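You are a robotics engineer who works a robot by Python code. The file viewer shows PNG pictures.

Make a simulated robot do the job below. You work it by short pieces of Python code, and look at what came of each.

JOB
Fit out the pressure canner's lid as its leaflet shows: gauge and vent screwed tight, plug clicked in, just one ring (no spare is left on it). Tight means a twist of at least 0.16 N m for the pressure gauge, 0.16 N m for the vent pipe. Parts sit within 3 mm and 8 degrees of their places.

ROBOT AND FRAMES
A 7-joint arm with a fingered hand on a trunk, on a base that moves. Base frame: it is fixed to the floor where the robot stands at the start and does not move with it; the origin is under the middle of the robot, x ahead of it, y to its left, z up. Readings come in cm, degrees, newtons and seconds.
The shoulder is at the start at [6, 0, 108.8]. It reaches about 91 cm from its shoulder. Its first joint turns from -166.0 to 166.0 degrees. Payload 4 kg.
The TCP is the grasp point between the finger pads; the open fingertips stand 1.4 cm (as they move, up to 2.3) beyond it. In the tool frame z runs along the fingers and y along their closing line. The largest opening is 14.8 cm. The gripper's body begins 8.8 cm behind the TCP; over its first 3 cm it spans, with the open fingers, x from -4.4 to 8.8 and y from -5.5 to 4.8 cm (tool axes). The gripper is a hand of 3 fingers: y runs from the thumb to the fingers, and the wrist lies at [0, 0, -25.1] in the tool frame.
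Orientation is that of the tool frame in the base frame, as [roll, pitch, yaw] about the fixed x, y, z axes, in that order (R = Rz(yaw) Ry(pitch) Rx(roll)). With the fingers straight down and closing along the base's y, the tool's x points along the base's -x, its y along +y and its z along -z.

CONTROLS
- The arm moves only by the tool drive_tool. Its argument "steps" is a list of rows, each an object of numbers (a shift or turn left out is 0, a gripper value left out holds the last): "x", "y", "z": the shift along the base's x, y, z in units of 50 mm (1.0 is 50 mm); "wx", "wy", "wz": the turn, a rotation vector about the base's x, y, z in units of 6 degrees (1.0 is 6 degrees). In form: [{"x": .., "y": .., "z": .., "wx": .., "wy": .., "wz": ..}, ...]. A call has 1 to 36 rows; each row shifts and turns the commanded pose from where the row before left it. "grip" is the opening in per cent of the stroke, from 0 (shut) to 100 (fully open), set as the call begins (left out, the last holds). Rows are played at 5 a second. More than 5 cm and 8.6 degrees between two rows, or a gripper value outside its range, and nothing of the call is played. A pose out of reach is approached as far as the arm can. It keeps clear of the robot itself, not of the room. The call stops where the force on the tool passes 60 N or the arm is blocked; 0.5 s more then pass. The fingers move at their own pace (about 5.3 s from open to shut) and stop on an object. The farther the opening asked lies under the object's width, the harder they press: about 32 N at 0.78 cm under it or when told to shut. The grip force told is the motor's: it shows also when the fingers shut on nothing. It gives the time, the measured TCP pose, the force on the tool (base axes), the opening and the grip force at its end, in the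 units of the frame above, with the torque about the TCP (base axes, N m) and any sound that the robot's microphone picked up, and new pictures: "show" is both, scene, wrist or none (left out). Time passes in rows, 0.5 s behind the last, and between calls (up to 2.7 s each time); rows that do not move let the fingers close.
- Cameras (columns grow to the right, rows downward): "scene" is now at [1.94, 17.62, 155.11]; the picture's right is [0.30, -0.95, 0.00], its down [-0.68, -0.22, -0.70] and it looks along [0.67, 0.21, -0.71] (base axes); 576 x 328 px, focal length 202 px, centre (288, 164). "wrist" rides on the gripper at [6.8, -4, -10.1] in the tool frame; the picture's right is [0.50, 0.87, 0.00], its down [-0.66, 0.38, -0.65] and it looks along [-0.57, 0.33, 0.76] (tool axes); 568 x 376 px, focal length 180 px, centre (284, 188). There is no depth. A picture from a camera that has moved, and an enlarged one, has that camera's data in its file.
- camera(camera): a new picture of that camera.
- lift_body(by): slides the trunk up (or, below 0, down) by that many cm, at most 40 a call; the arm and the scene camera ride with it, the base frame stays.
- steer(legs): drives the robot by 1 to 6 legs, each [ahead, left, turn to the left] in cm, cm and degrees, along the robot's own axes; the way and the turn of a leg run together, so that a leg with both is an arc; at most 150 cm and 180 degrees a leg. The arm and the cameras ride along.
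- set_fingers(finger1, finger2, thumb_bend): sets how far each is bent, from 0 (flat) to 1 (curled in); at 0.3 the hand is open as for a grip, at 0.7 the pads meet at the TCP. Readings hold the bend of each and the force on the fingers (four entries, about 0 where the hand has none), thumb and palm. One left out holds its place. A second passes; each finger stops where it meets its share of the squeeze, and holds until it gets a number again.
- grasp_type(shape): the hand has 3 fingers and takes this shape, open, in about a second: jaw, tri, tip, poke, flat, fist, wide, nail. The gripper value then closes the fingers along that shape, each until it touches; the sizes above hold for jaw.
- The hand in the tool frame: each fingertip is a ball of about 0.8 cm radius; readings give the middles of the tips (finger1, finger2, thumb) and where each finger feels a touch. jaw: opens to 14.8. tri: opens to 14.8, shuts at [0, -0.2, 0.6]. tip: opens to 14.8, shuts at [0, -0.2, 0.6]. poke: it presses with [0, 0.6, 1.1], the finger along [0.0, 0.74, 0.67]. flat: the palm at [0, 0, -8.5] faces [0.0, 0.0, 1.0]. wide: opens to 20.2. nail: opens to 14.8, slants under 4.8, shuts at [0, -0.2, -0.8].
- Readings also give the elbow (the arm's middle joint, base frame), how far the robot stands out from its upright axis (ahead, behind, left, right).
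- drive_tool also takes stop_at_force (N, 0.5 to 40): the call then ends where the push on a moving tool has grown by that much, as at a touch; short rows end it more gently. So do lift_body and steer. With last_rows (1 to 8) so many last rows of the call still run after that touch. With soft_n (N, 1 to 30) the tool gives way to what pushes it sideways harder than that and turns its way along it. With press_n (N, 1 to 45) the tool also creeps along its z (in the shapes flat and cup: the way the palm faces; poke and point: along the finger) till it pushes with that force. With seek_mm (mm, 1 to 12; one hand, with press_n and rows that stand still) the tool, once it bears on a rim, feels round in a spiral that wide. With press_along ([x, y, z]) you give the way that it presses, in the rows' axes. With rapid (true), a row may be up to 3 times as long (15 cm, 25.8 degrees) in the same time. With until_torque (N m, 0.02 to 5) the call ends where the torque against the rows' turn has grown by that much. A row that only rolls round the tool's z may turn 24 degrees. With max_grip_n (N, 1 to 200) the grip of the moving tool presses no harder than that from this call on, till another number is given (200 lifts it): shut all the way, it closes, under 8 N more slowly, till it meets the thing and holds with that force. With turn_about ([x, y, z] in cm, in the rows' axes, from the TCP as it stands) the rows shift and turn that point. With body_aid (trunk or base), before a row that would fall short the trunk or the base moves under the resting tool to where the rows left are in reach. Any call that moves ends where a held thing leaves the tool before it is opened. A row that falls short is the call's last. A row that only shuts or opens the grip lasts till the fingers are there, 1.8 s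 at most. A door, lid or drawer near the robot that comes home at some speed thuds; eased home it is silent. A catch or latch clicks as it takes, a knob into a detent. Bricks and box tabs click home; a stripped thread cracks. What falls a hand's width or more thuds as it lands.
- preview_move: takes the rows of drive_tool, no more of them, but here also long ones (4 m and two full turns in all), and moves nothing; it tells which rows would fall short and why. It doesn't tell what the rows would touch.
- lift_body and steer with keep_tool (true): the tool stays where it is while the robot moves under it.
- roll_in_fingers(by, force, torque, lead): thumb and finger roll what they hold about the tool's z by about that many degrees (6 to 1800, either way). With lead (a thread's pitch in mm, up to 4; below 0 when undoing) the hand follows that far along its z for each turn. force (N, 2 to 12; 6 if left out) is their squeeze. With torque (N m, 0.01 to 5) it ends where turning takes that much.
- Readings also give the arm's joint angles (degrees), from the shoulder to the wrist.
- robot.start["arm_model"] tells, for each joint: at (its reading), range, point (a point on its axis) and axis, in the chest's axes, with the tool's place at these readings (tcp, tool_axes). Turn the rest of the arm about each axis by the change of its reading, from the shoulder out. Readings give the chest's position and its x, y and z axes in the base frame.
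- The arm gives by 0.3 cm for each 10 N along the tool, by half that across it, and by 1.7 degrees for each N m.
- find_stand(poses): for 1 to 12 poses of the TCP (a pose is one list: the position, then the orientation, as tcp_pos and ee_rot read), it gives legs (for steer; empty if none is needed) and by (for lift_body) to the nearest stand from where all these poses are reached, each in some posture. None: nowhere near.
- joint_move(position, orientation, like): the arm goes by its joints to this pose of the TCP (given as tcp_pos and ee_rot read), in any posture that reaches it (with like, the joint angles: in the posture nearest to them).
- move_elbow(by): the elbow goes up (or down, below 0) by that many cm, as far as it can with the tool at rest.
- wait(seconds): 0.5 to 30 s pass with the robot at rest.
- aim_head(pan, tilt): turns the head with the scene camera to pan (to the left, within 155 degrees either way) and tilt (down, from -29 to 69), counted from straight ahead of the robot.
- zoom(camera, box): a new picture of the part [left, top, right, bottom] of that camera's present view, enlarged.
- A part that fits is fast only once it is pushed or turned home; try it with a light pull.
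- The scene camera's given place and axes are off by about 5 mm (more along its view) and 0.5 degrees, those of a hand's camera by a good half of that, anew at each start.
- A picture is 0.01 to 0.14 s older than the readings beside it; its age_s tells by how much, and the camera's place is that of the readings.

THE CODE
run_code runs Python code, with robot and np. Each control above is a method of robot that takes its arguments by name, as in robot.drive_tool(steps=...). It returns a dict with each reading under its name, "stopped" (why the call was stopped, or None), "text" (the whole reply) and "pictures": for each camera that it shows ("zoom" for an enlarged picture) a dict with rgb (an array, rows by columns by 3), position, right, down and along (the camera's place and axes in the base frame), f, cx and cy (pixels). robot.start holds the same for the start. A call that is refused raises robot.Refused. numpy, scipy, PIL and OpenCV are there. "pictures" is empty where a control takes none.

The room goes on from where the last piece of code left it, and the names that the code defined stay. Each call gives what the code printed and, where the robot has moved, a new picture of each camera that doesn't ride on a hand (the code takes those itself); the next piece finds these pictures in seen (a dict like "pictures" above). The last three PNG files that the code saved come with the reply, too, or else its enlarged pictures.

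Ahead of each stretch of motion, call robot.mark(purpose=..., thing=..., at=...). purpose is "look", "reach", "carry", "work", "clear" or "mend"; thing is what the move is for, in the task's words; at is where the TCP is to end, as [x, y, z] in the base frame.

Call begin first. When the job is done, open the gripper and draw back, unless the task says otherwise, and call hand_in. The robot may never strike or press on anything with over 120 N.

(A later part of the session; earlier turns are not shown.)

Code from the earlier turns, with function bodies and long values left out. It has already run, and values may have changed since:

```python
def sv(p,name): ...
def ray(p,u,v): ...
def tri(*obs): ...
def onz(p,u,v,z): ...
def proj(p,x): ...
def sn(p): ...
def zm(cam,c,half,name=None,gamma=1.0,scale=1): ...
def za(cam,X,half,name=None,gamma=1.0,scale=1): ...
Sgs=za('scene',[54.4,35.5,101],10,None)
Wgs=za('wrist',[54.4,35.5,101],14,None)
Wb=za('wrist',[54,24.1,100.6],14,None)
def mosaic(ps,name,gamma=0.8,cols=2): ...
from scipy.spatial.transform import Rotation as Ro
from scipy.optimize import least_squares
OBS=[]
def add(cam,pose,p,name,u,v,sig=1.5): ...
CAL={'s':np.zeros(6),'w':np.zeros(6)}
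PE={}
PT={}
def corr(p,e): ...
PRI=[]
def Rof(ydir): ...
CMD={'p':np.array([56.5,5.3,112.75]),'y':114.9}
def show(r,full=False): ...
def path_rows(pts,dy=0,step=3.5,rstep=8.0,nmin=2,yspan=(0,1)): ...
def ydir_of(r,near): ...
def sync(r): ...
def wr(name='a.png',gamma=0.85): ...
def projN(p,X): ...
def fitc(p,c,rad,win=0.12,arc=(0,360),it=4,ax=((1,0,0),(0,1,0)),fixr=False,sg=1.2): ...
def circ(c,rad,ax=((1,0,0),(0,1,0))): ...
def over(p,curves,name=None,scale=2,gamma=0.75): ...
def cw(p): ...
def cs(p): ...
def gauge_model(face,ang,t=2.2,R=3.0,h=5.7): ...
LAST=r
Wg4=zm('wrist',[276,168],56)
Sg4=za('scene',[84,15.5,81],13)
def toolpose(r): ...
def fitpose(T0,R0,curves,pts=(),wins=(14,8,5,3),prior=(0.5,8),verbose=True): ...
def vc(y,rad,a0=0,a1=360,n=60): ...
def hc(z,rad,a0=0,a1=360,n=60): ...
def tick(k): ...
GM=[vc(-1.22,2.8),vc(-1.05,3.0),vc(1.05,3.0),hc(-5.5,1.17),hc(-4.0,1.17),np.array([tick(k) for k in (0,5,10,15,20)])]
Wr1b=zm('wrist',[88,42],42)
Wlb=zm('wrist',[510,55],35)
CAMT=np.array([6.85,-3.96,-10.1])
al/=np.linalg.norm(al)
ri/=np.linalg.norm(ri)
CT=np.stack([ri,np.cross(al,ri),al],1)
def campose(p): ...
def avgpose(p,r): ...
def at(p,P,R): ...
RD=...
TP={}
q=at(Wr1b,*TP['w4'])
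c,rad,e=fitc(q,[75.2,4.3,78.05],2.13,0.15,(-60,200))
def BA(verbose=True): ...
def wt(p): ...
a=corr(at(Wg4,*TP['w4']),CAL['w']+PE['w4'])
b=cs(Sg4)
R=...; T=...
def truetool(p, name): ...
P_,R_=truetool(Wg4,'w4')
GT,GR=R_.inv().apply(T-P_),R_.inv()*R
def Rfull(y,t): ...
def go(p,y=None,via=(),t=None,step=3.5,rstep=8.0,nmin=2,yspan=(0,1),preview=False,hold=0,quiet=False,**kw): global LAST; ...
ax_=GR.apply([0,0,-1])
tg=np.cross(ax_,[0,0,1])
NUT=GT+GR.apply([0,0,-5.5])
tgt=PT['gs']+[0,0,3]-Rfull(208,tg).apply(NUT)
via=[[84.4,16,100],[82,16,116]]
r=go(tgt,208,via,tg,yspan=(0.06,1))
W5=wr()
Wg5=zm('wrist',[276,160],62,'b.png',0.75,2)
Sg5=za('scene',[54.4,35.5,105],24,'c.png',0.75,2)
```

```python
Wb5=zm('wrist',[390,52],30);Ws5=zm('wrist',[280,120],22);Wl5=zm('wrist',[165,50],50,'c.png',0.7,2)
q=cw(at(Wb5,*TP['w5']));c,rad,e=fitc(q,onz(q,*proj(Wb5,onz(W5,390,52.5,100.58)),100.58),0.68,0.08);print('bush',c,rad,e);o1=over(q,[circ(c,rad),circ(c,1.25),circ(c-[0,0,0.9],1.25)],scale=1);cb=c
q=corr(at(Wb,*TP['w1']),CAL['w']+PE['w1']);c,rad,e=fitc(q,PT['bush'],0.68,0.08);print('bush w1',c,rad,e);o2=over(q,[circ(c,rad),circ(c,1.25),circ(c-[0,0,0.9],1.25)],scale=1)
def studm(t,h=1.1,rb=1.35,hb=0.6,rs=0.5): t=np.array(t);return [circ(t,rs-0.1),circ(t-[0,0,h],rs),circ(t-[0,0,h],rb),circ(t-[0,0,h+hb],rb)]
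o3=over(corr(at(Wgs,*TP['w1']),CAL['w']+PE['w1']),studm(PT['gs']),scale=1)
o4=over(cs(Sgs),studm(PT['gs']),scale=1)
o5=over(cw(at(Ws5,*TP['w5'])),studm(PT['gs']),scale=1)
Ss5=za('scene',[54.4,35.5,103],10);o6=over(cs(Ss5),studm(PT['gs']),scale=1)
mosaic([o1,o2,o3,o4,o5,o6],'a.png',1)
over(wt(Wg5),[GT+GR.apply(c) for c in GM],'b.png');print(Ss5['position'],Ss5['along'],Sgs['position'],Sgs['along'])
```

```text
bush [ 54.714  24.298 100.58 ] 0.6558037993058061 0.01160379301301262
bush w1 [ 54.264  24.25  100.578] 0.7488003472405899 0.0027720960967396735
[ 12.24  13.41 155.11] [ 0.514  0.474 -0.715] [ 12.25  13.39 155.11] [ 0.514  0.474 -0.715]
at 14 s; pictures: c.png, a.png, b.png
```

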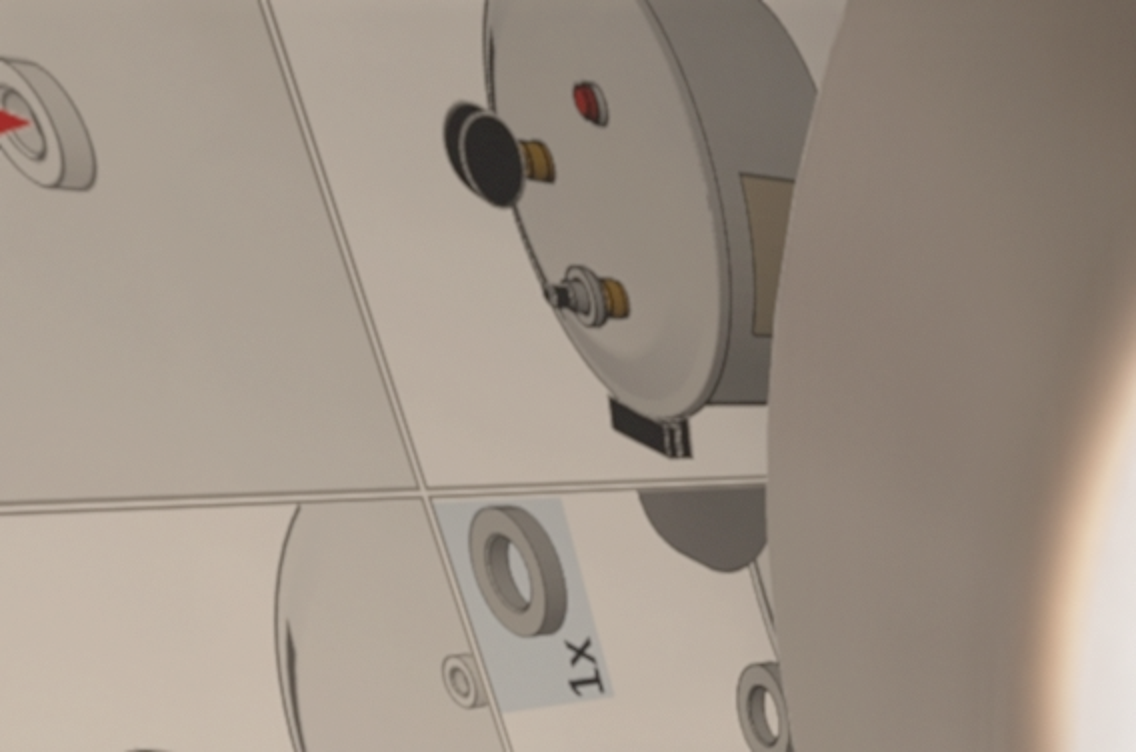

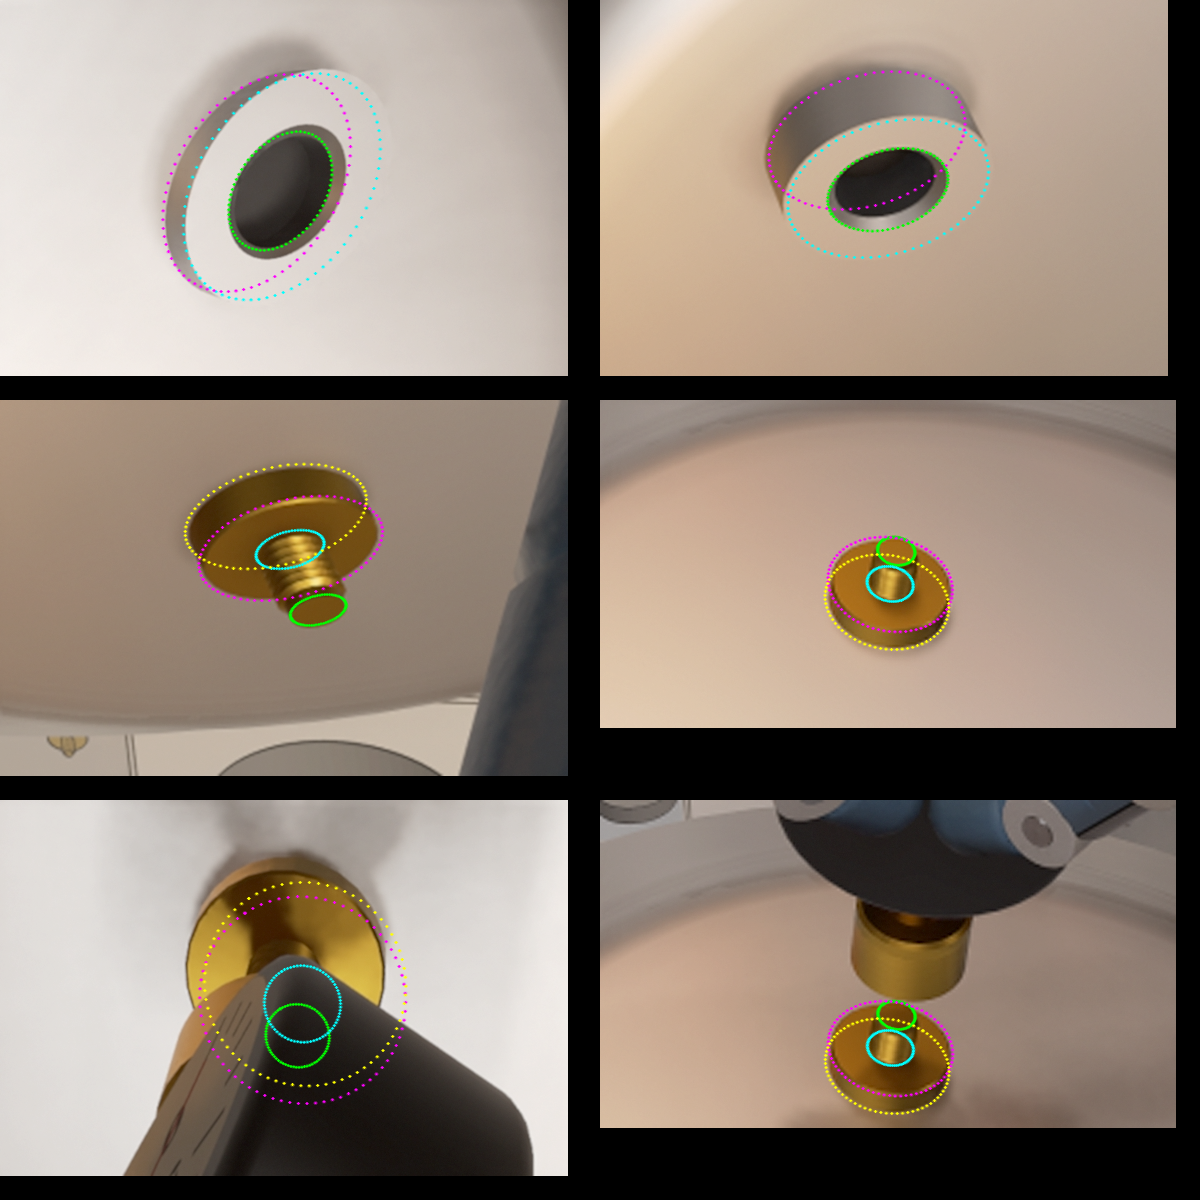

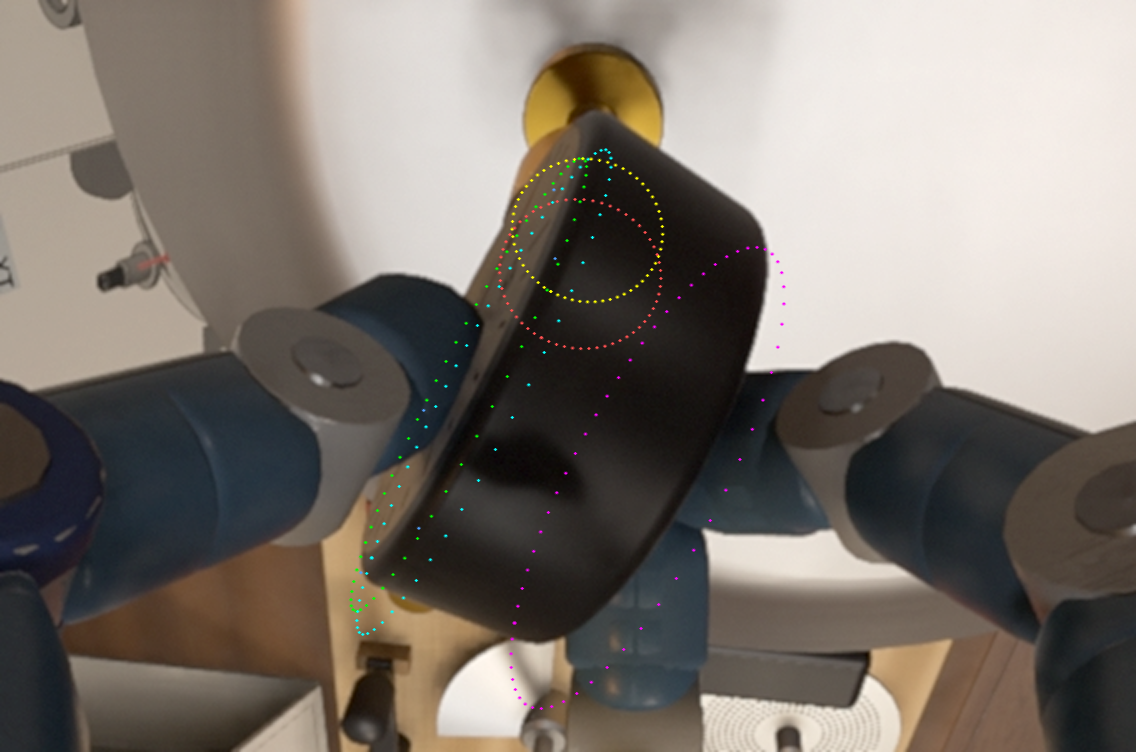

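```python
q=at(Wb5,*TP['w5']);c,rad,e=fitc(q,onz(q,287,191,100.58),0.75,0.05);print('bush',c,rad,e);add('w','w5',q,'bush',*proj(q,c),0.7);o1=over(q,[circ(c,rad)],scale=1)
q=at(Ws5,*TP['w5']);c,rad,e=fitc(q,onz(q,285.5,172,100.3),1.27,0.05,(-130,70));print('gb',c,rad,e);add('w','w5',q,'gb',*proj(q,c),1);o2=over(q,[circ(c,rad)],scale=1)
q=at(Wgs,*TP['w1']);c,rad,e=fitc(q,onz(q,290.5,149.5,100.3),1.28,0.05,fixr=True);print('gb',c,rad,e);add('w','w1',q,'gb',*proj(q,c),1);o3=over(q,[circ(c,rad)],scale=1)
q=Sgs;c,rad,e=fitc(cs(q),onz(cs(q),290.5,184,100.3),1.28,0.05,fixr=True);print('gb',c,rad,e);add('s','s1',q,'gb',*proj(cs(q),c),1);o4=over(cs(q),[circ(c,rad)],scale=1)
mosaic([o1,o2,o3,o4],'c.png',1)
BA()
a=corr(at(Wg5,*TP['w5']),CAL['w']+PE['w5']);b=cs(Sg5);b2=cs(Ss5);a2=corr(at(Ws5,*TP['w5']),CAL['w']+PE['w5'])
P_,R_=truetool(Wg5,'w5');print(P_,PE['w5'])
T=P_+R_.apply(GT+[0.05,0,0.8]);R=R_*GR
over(a,[T+R.apply(c) for c in GM],'a.png');over(b,[T+R.apply(c) for c in GM],'b.png');
```

```text
bush [ 54.693  24.077 100.58 ] 0.7462937245014015 0.0013315129522765146
gb [ 54.85  35.39 100.3 ] 1.296320126725794 0.002742867231255719
gb [ 54.156  35.641 100.3  ] 1.2799997084161088 0.010263379288675267
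gb [ 54.441  35.521 100.3  ] 1.2799998099769947 0.012034873452922534
bush [ 54.42  24.3  100.49] [0.06 0.05 0.26]
dial [83.41 14.52 82.69] [0.08 0.07 0.28]
gb [ 54.63  35.61 100.19] [0.06 0.07 0.27]
gs [ 54.63  35.63 101.26] [0.07 0.08 0.27]
plug [69.24 15.14 78.8 ] [0.08 0.06 0.29]
r1 [75.45  4.43 78.1 ] [0.06 0.06 0.26]
r2 [75.81 14.77 78.08] [0.06 0.07 0.28]
vs [ 43.71  32.73 101.25] [0.26 0.15 0.48]
vtop [65.83  5.36 82.08] [0.08 0.06 0.28]
wtop [70.13 -0.1  82.14] [0.09 0.06 0.28]
scene [ 0.21 -0.16  0.86 -0.15 -0.22  0.21] [0.19 0.22 0.26 0.12 0.14 0.16]
wrist [ 0.03  0.13  0.24 -0.03 -0.41  0.17] [0.09 0.16 0.2  0.09 0.12 0.13]
rms 0.31 []
[ 53.627  35.076 110.266] [ 0.016  0.02   0.009 -0.013  0.011 -0.004]
at 14 s; pictures: c.png, a.png, b.png
```

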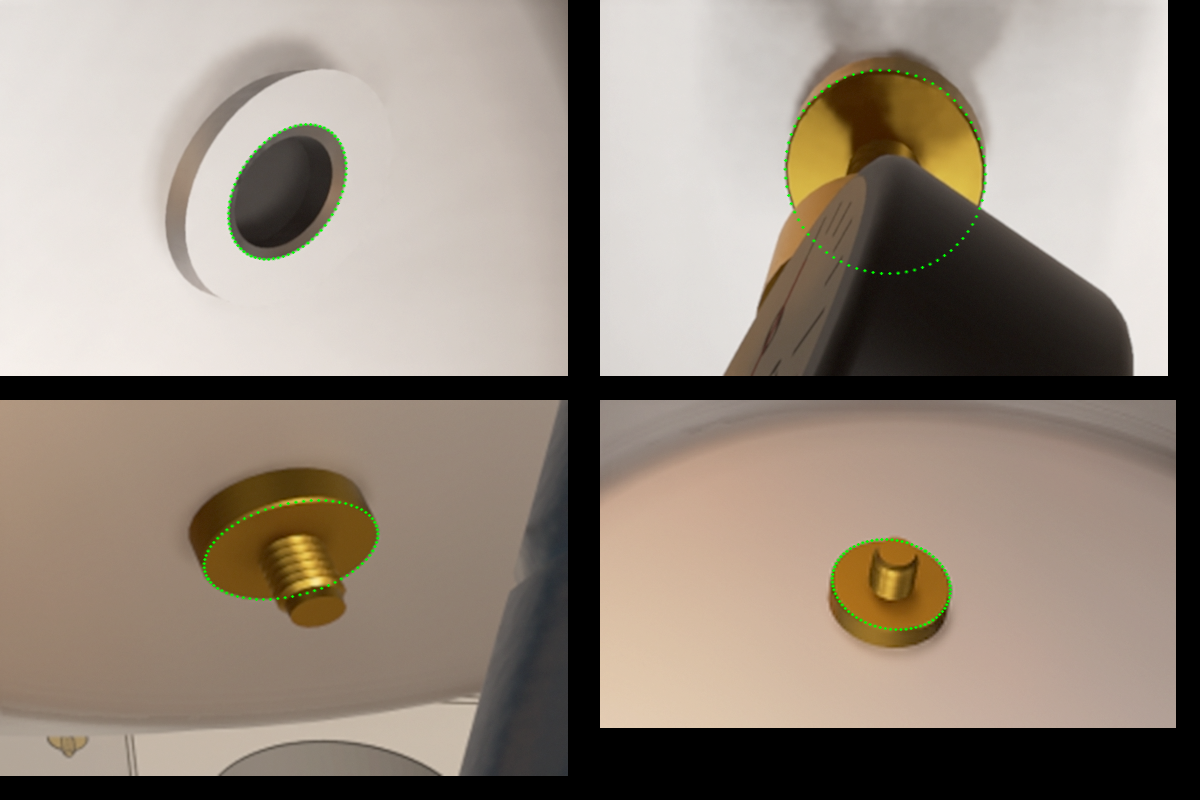

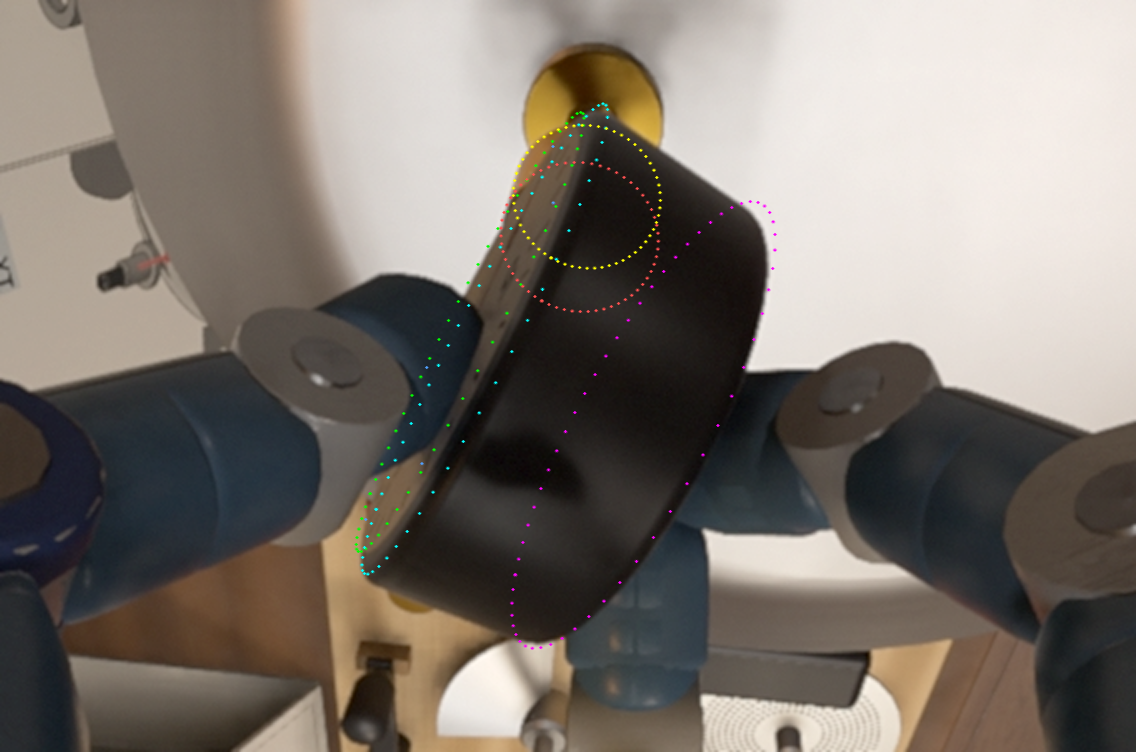

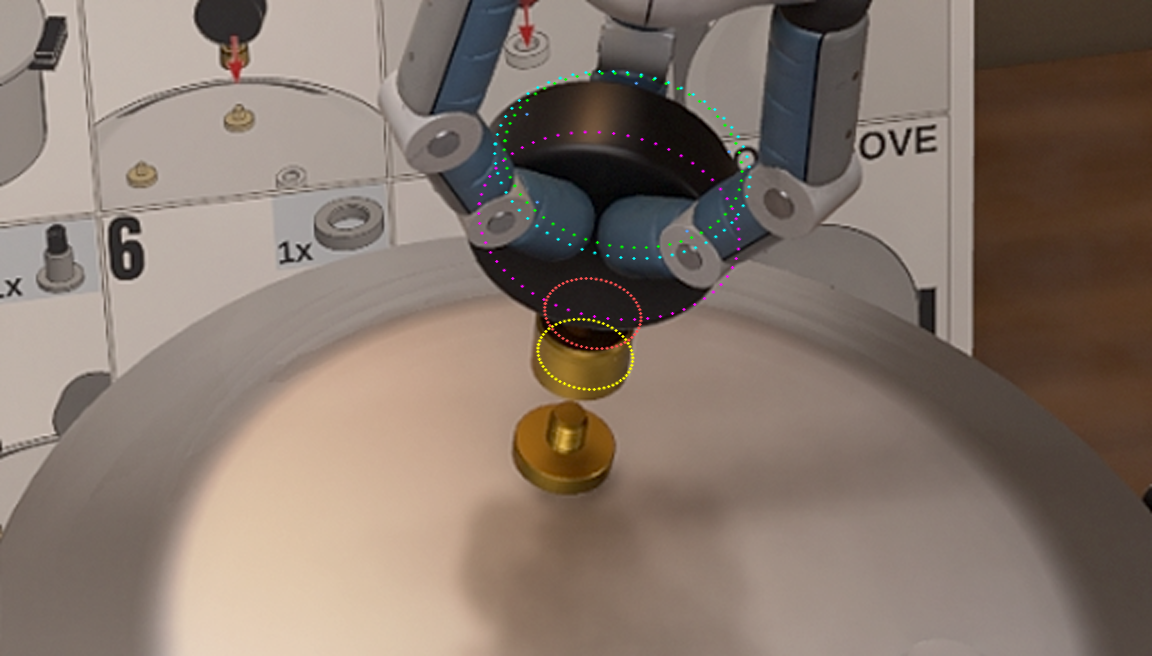

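```python
T,R=fitpose(T+[-0.15,0.1,-0.2],R,[(a,vc(0.98,3.0,55,200),1),(a,vc(-1.22,2.8,10,225,80),0.7),(b,vc(1.0,3.0,220,320),1),(b,vc(-1.0,3.0,50,130),1),(b2,hc(-5.45,1.17,10,170),1.5),(a2,hc(-5.45,1.17,232,290,20),1)],wins=(9,6,4,3,2))
over(a,[T+R.apply(c) for c in GM]+studm(PT['gs'],1.07,1.3),'a.png');over(b2,[T+R.apply(c) for c in GM]+studm(PT['gs'],1.07,1.3),'b.png');over(b,[T+R.apply(c) for c in GM],'c.png');
GT,GR=R_.inv().apply(T-P_),R_.inv()*R;NUT=GT+GR.apply([0,0,-5.5]);print('in tool',GT,GR.apply([0,0,-1]),NUT)
print('nut',T+R.apply([0,0,-5.5]),'stud',PT['gs'])
```

```text
fit [ 54.308  35.681 108.899] axis [-0.001  0.043  0.999] ydir -154.3 med 0.51
in tool [-0.202 -0.817  1.41 ] [0.047 0.068 0.997] [ 0.058 -0.444  6.891]
nut [ 54.313  35.443 103.404] stud [ 54.631  35.631 101.257]
at 14 s; pictures: a.png, b.png, c.png
```

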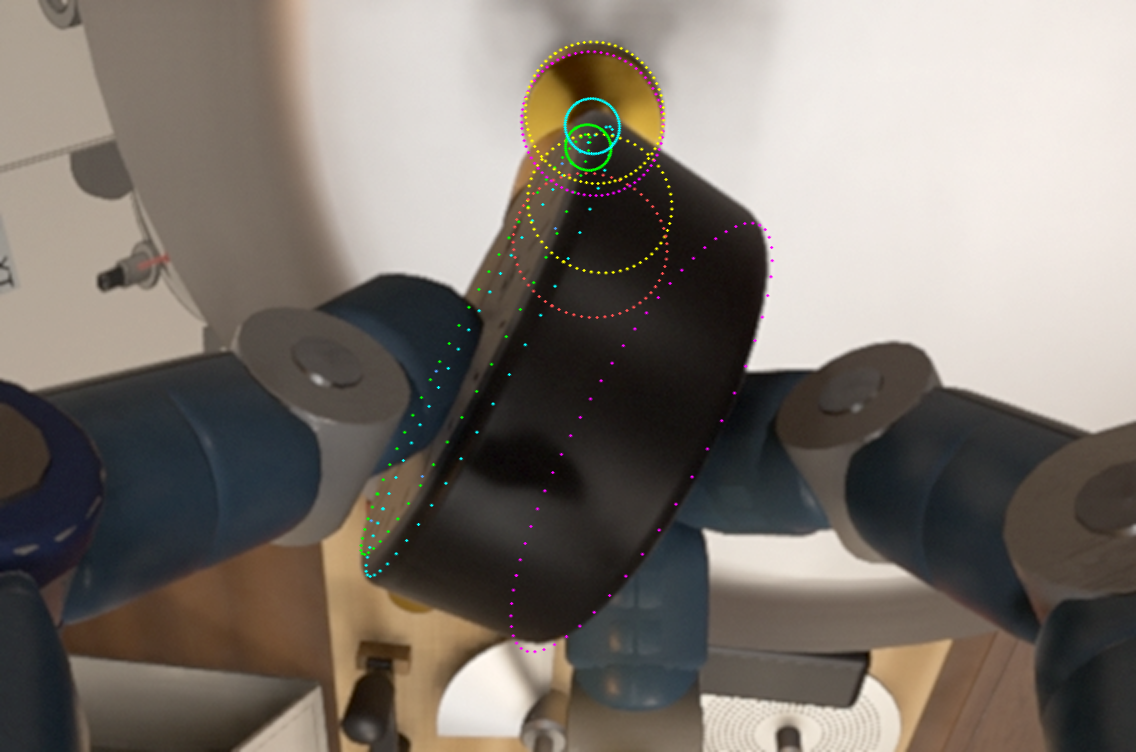

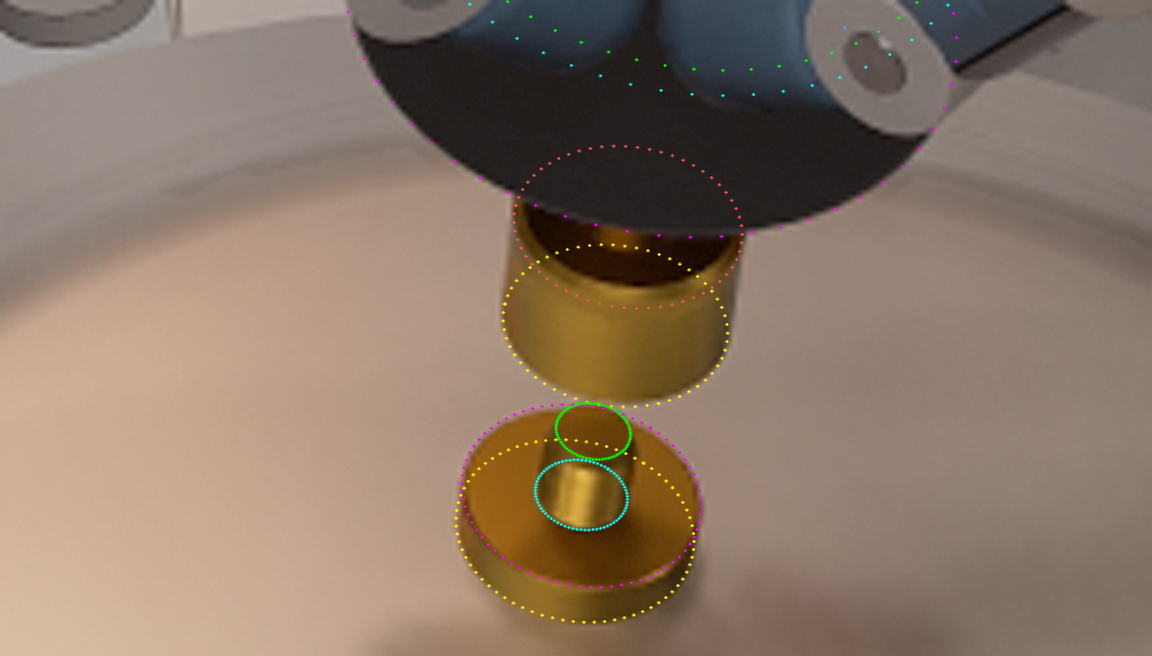

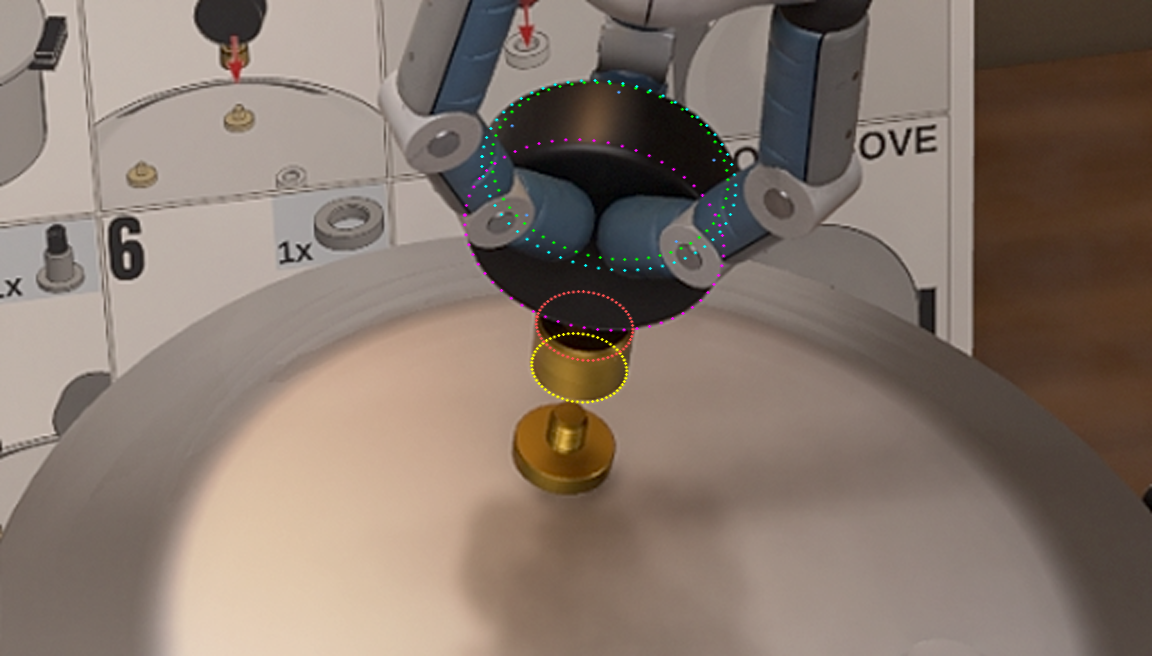

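```python
def fitpts(T0,R0,items,prior=(1,15)):
    def dist(pic,L,uv,T1,R1):
        c=projN(pic,T1+R1.apply(L));A=c[:-1];D=np.diff(c,axis=0);uv=np.array(uv,float)
        t=np.clip(((uv[:,None]-A)*D).sum(2)/(D*D).sum(1),0,1);return np.linalg.norm(uv[:,None]-A-t[...,None]*D,axis=2).min(1)
    def res(x):
        T1=T0+x[:3];R1=Ro.from_rotvec(np.radians(x[3:]))*R0
        return np.concatenate([x[:3]/prior[0],x[3:]/prior[1]]+[w*dist(pic,L,uv,T1,R1) for pic,L,uv,w in items])
    best=min((least_squares(res,np.random.randn(6)*[.1,.1,.1,1,1,1],loss='soft_l1') for k in range(12)),key=lambda s:s.cost)
    T=T0+best.x[:3];R=Ro.from_rotvec(np.radians(best.x[3:]))*R0
    print('fit',T,'axis',R.apply([0,0,1]),'ydir',np.degrees(np.arctan2(*R.apply([0,1,0])[1::-1])).round(1),best.fun[6:].round(1));return T,R
h=lambda L:np.array(L)/2
T,R=fitpts(T,R,[(a,vc(-1.22,2.8,0,360,200),h([(573,126),(368,551),(579,150),(563,200),(395,528),(540,165),(510,212),(470,292)]),1),
 (a,vc(0.98,3.0,0,360,200),h([(757,218),(767,262),(748,365),(690,485),(620,590),(570,633),(540,642)]),1),
 (a,vc(-0.98,3.0,0,360,200),h([(600,111),(372,583)]),1),
 (a2,hc(-5.42,1.17,0,360,100),[(172,262),(183,228),(200,204),(225,184),(255,174)],0.7),
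 (b2,hc(-5.42,1.17,0,360,100),h([(503,315),(530,365),(575,395),(630,403),(690,385),(730,335)]),1.5),
 (b2,vc(1.0,3.0,0,360,200),h([(360,40),(420,135),(510,192),(700,233),(800,222),(915,150)]),1.5),
 (b,vc(-0.98,3.0,0,360,200),h([(520,100),(600,81),(680,103)]),1.5)])
over(a,[T+R.apply(c) for c in GM]+studm(PT['gs'],1.07,1.3),'a.png');over(b2,[T+R.apply(c) for c in GM]+studm(PT['gs'],1.07,1.3),'b.png');over(a2,[T+R.apply(c) for c in GM],'c.png');
GT,GR=R_.inv().apply(T-P_),R_.inv()*R;NUT=GT+GR.apply([0,0,-5.5]);print('in tool',GT,GR.apply([0,0,-1]),NUT)
print('nut',T+R.apply([0,0,-5.5]),'stud',PT['gs'])
```

```text
fit [ 54.344  35.679 108.764] axis [-0.036  0.025  0.999] ydir -153.0 [0.6 0.6 0.3 0.9 1.8 0.2 0.5 1.1 0.1 3.  6.2 4.8 4.8 2.7 0.7 5.1 6.1 1.9
 0.3 0.1 0.9 1.  3.8 4.  6.  5.  2.1 0.4 2.3 1.2 0.4 1.2 0.4 3.7 3.7 5.6
 5.8]
in tool [-0.183 -0.841  1.547] [0.048 0.029 0.998] [ 0.08  -0.683  7.038]
nut [ 54.54   35.54  103.269] stud [ 54.631  35.631 101.257]
at 14 s; pictures: a.png, b.png, c.png
```

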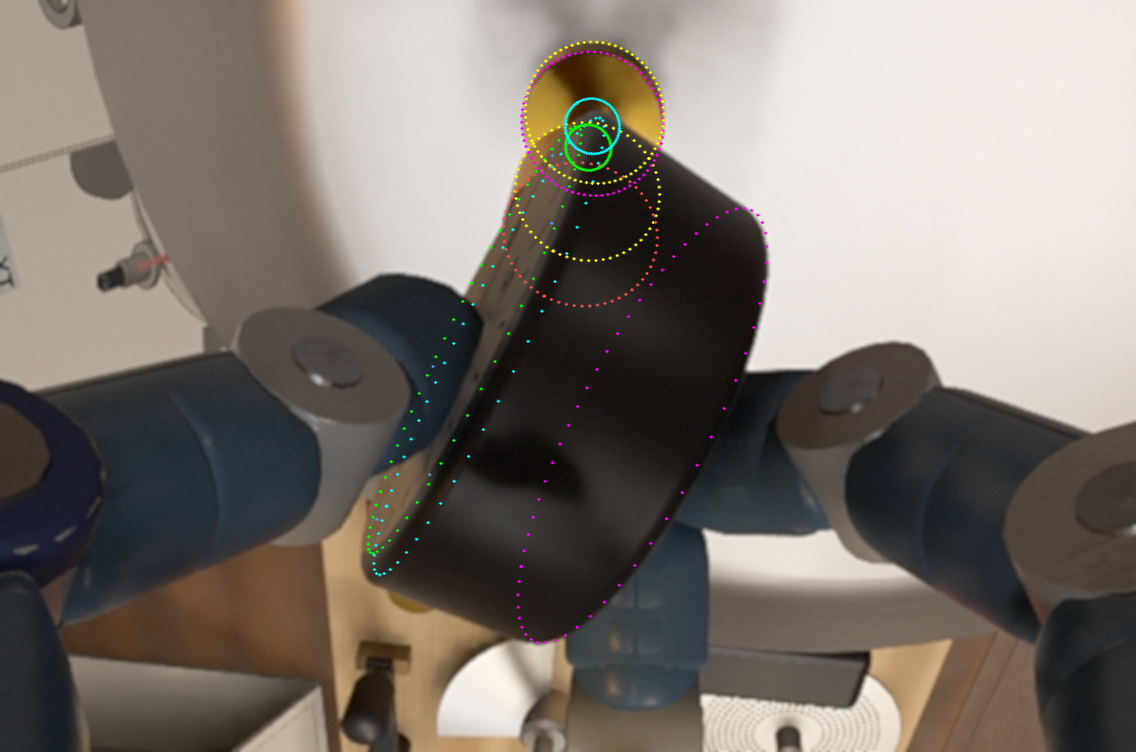

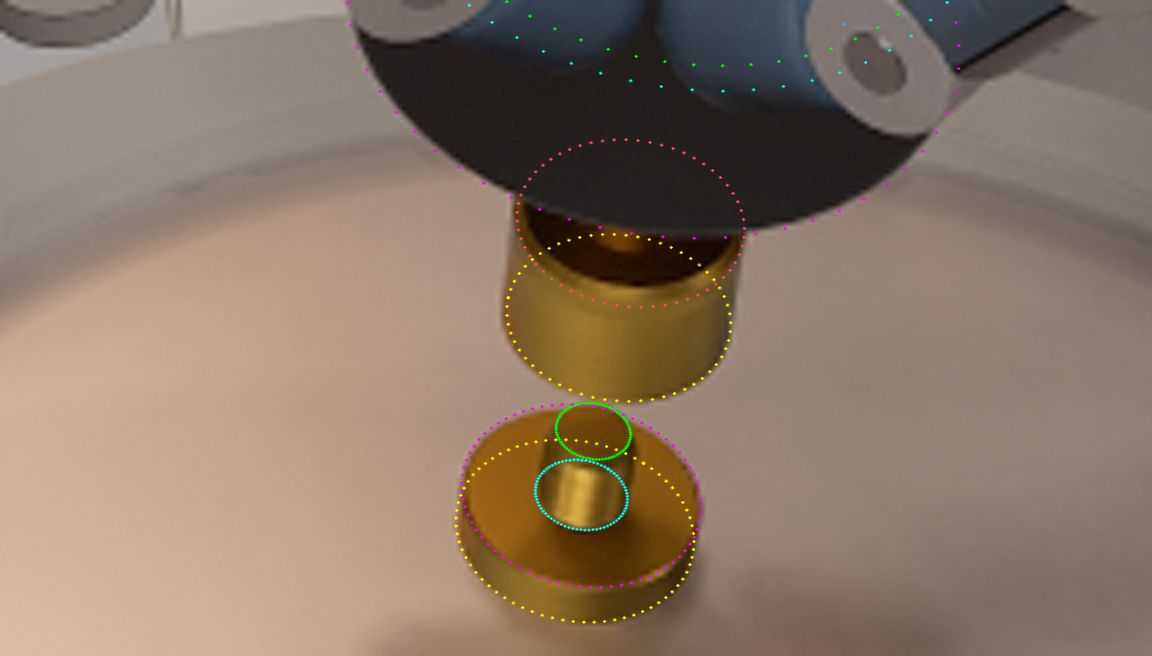

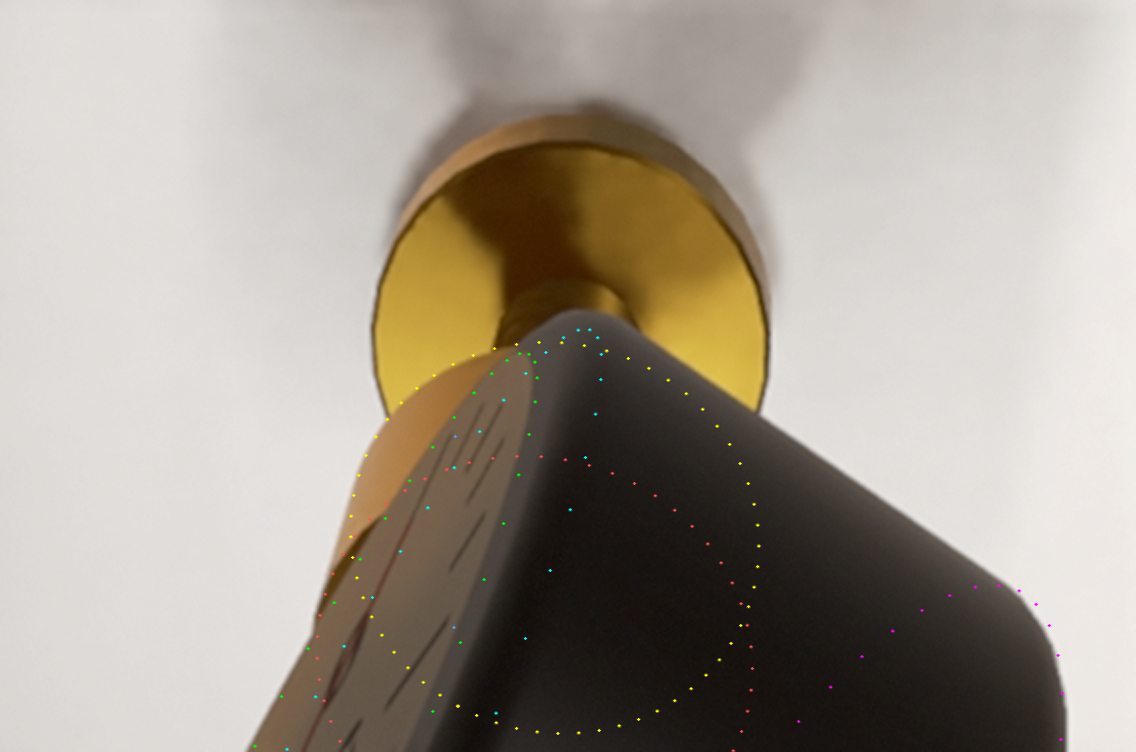

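```python
dP=CMD['p']-P_   # commanded minus true
ax_=np.array([0.047,0.038,0.998]);tg=np.cross(ax_,[0,0,1])
NUT=R_.inv().apply(np.array([54.52,35.56,103.3])-P_)
dR=R_*Rfull(CMD['y'],CMD['t']).inv();print(np.degrees(dR.as_rotvec()),dP)
tgt=np.array([54.63,35.62,101.9])-(dR*Rfull(208,tg)).apply(NUT)+dP;print(tgt)
r=go(tgt,208,t=tg,step=1.0,nmin=2)
Ss6=za('scene',[54.4,35.5,103],12)
T6=np.array([54.63,35.62,101.9+5.5]);R6=Ro.from_euler('z',207-90,degrees=True)
over(cs(Ss6),[T6+R6.apply(c) for c in GM]+studm(PT['gs'],1.07,1.3),'b.png');
Ws6=zm('wrist',[280,130],26);over(cw(at(Ws6,*avgpose(Ws6,r))),[T6+R6.apply(c) for c in GM]+studm(PT['gs'],1.07,1.3),'a.png');
```

```text
[-0.148 -0.144 -0.014] [-0.091  0.017 -0.046]
[ 53.819  34.97  108.825]
time: 14.7 | tcp_pos: [53.98, 34.92, 108.73] | ee_rot: [-177.8, 2.5, -62.0] | contact_force: [-0.2, -0.4, -0.2] | moment: [-0.05, -0.01, 0.0] | width: 2.72 | grasp_force: 20.2 | bend: [0.7, 0.69, 0.61] | finger forces: [14.3, 12.4, 0.0, 0.1, 26.8, 0.1] | fingertips: [[0.72, 0.87, 0.12], [-0.99, 0.89, 0.19], [0.01, -2.47, 0.6]] | touch: [[0.77, 0.33, 0.52], [-1.03, 0.32, 0.48], [0.04, -2.03, 0.65]] | joint angles: [-4.3, 19.3, 25.1, 89.0, -7.1, 70.6, -152.9] | joints allow a turn about the tool's z of: [340.0, -20.0]
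at 15 s; pictures: scene, b.png, a.png
```

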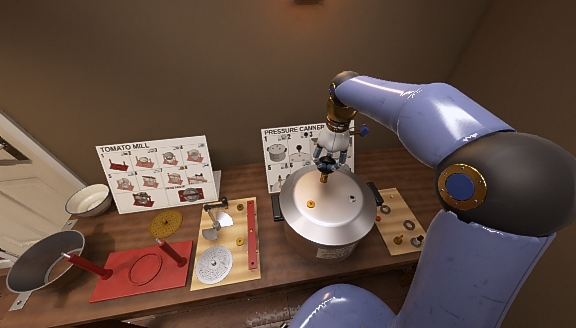

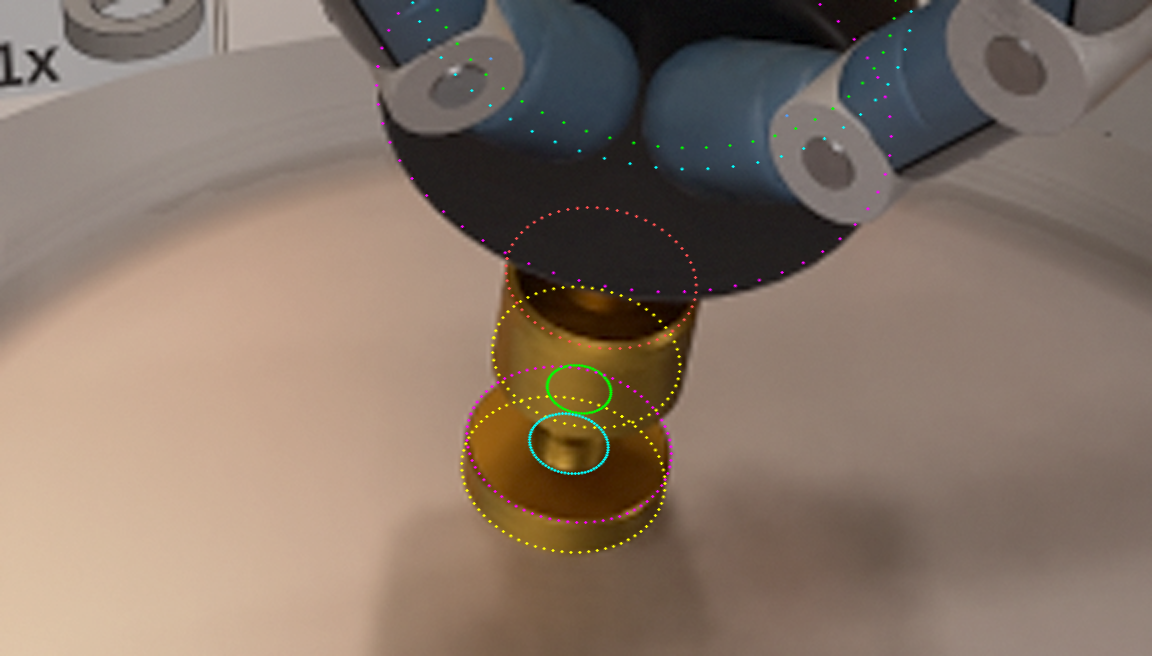

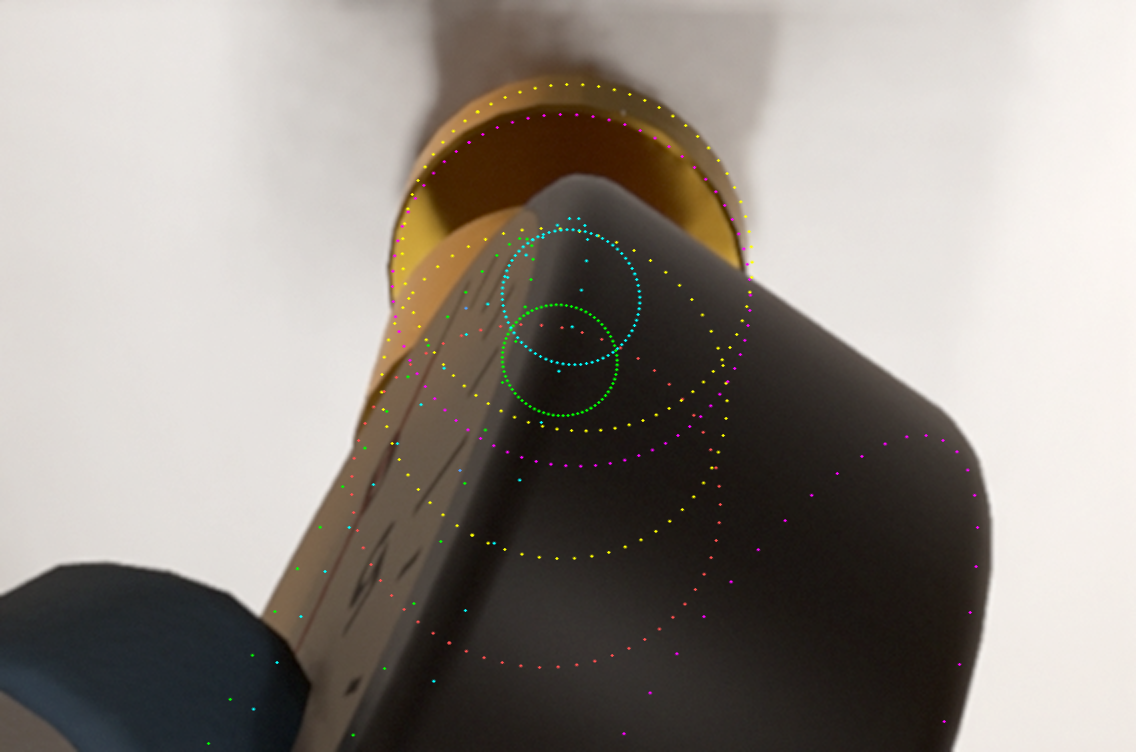

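```python
def down(dist,step=0.15,f=2.5,**kw):
    global LAST
    n=int(np.ceil(dist/step));z0=LAST['tcp_pos'][2]
    r=robot.drive_tool(steps=[{'z':-dist/n/5}]*n,stop_at_force=f,**kw);LAST=r;show(r);print(r['stopped'])
    CMD['p'][2]=r['tcp_pos'][2] if r['stopped'] else CMD['p'][2]-dist
    return r
r=down(1.6,0.18,2.5)
Ss7=za('scene',[54.4,35.5,103],12)
T6=np.array([54.63,35.62,101.9+5.5+r['tcp_pos'][2]-108.83])
over(cs(Ss7),[T6+R6.apply(c) for c in GM]+studm(PT['gs'],1.07,1.3),'b.png');
Ws7=zm('wrist',[276,160],62);over(cw(at(Ws7,*avgpose(Ws7,r))),[T6+R6.apply(c) for c in GM]+studm(PT['gs'],1.07,1.3),'a.png');
```

```text
time: 16.8 | tcp_pos: [53.78, 35.01, 107.6] | ee_rot: [-177.8, 2.5, -62.0] | contact_force: [0.7, -0.2, -0.8] | moment: [0.0, 0.03, 0.0] | width: 2.76 | grasp_force: 20.4 | bend: [0.7, 0.69, 0.61] | finger forces: [14.1, 12.5, 0.0, 0.0, 26.8, 0.0] | fingertips: [[0.72, 0.87, 0.12], [-0.99, 0.89, 0.19], [0.01, -2.47, 0.6]] | touch: [[0.72, 0.38, 0.5], [-0.99, 0.35, 0.6], [-0.01, -2.05, 0.59]] | joint angles: [-4.3, 19.7, 25.1, 90.2, -7.3, 69.0, -152.7] | joints allow a turn about the tool's z of: [340.0, -20.0] | stopped in row 8: the force on the tool changed by as much as was asked; the commanded pose now lies on the row's line, as far along as the tool got
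stopped in row 8: the force on the tool changed by as much as was asked; the commanded pose now lies on the row's line, as far along as the tool got
at 17 s; pictures: scene, b.png, a.png
```

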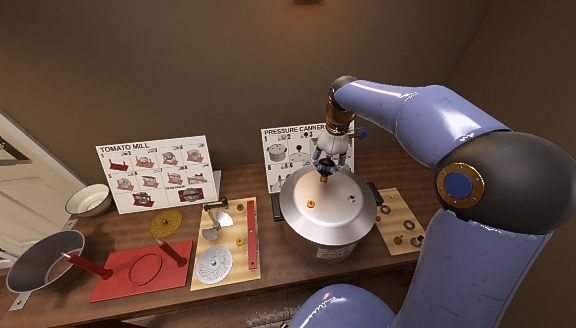

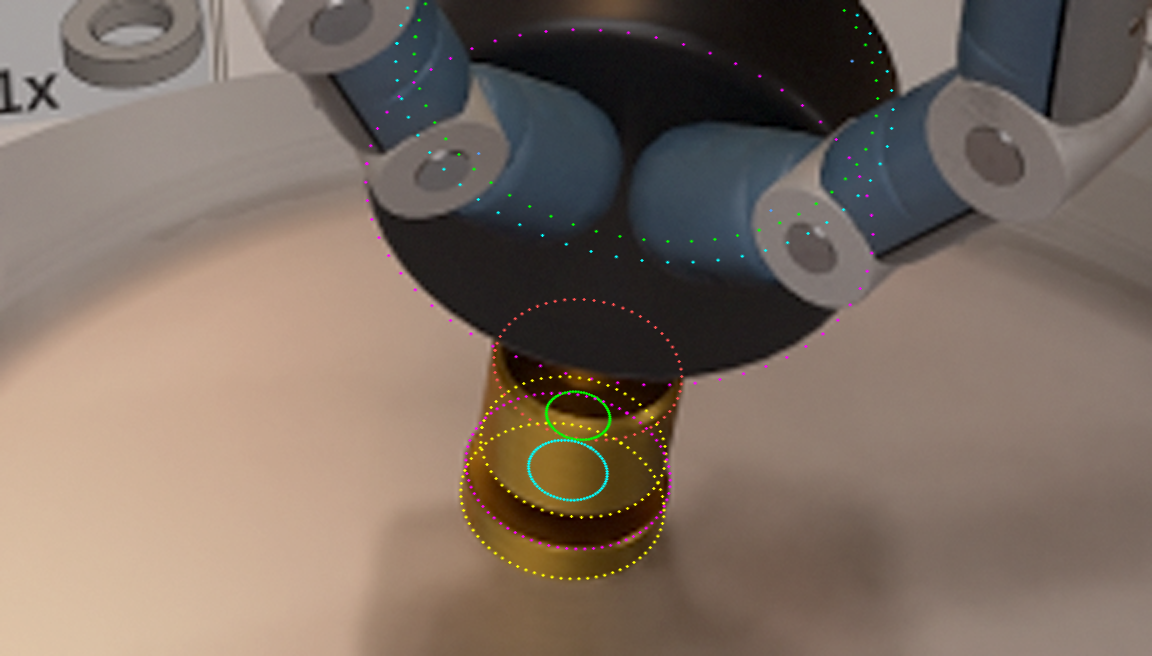

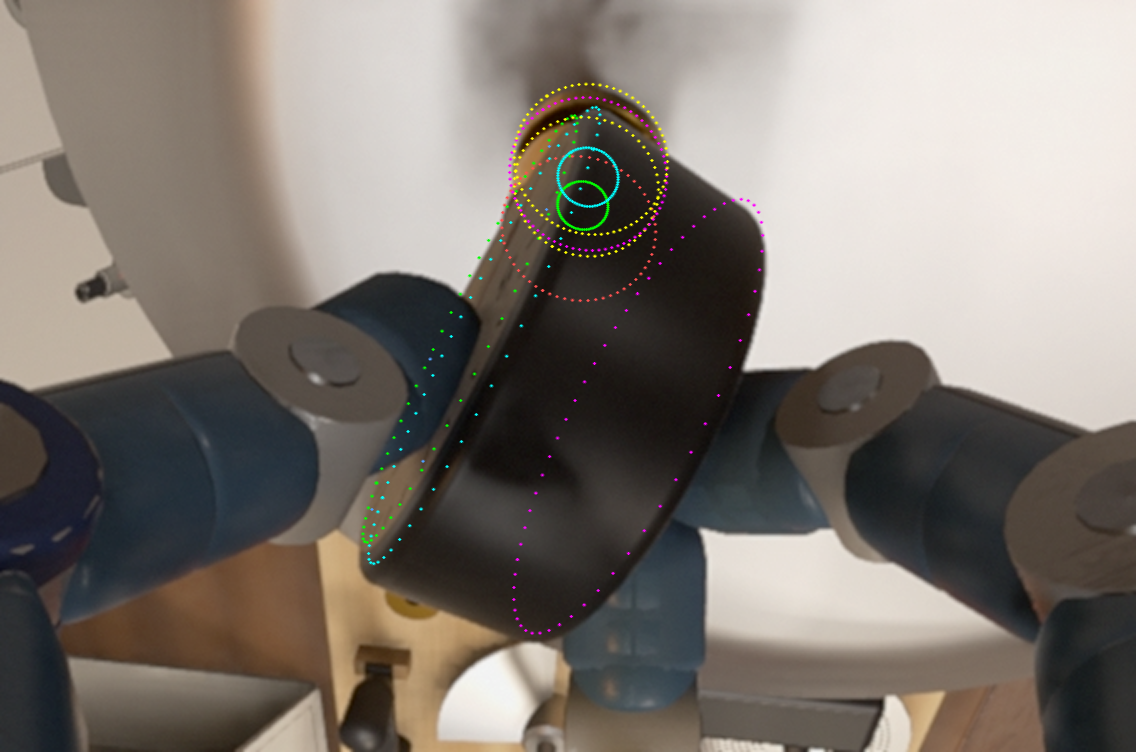

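```python
robot.mark(purpose='work',thing='pressure gauge',at=[54.6,35.6,107.3])
AX=np.array([54.63,35.62])+dP[:2]
def turn(deg,axis,per=8.5,**kw):
    global LAST
    n=int(np.ceil(abs(deg)/per));off=np.r_[axis-CMD['p'][:2],0]
    if np.linalg.norm(off)>0.02: kw['turn_about']=[float(v) for v in off]
    r=robot.drive_tool(steps=[{'wz':deg/n/6}]*n,**kw);LAST=r;show(r)
    y0=CMD['y']
    if r['stopped']:
        import re
        m=re.search(r'row (\d+)',r['stopped']);k=int(m.group(1)) if m else n
        CMD['y']=ydir_of(r,y0+deg*k/n)
    else: CMD['y']=y0+deg
    CMD['p'][:2]=axis-Ro.from_euler('z',CMD['y']-y0,degrees=True).apply(off)[:2]
    if 'press_n' in kw: CMD['p'][2]=r['tcp_pos'][2]
    print('CMD',CMD);return r
r=turn(-306,AX,press_n=3,press_along=[0,0,-1],until_torque=0.2)
Ss8=za('scene',[54.4,35.5,103],12)
T6=np.array([54.63,35.62,100.19+5.5]);R6=Ro.from_euler('z',CMD['y']-91,degrees=True)
over(cs(Ss8),[T6+R6.apply(c) for c in GM[:3]],'b.png');
Ws8=zm('wrist',[276,160],62,'a.png',0.75,2)
```

```text
time: 24.4 | tcp_pos: [54.71, 34.76, 107.61] | ee_rot: [-177.9, 2.8, -7.9] | contact_force: [-3.6, -1.5, 0.1] | moment: [-0.04, 0.0, 0.07] | width: 2.76 | grasp_force: 20.5 | bend: [0.7, 0.69, 0.61] | finger forces: [15.0, 13.0, 0.0, 0.0, 25.9, 0.0] | fingertips: [[0.79, 0.78, 0.21], [-1.0, 0.81, 0.16], [0.01, -2.47, 0.6]] | touch: [[0.73, 0.29, 0.59], [-1.0, 0.26, 0.65], [0.01, -2.01, 0.65]] | joint angles: [-41.0, 22.4, -26.0, 86.9, 13.7, 73.3, 135.7] | joints allow a turn about the tool's z of: [40.0, -360.0]
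CMD {'p': array([ 54.655,  34.662, 107.61 ]), 'y': -98, 't': array([ 0.038, -0.047,  0.   ])}
at 24 s; pictures: scene, b.png, a.png
```

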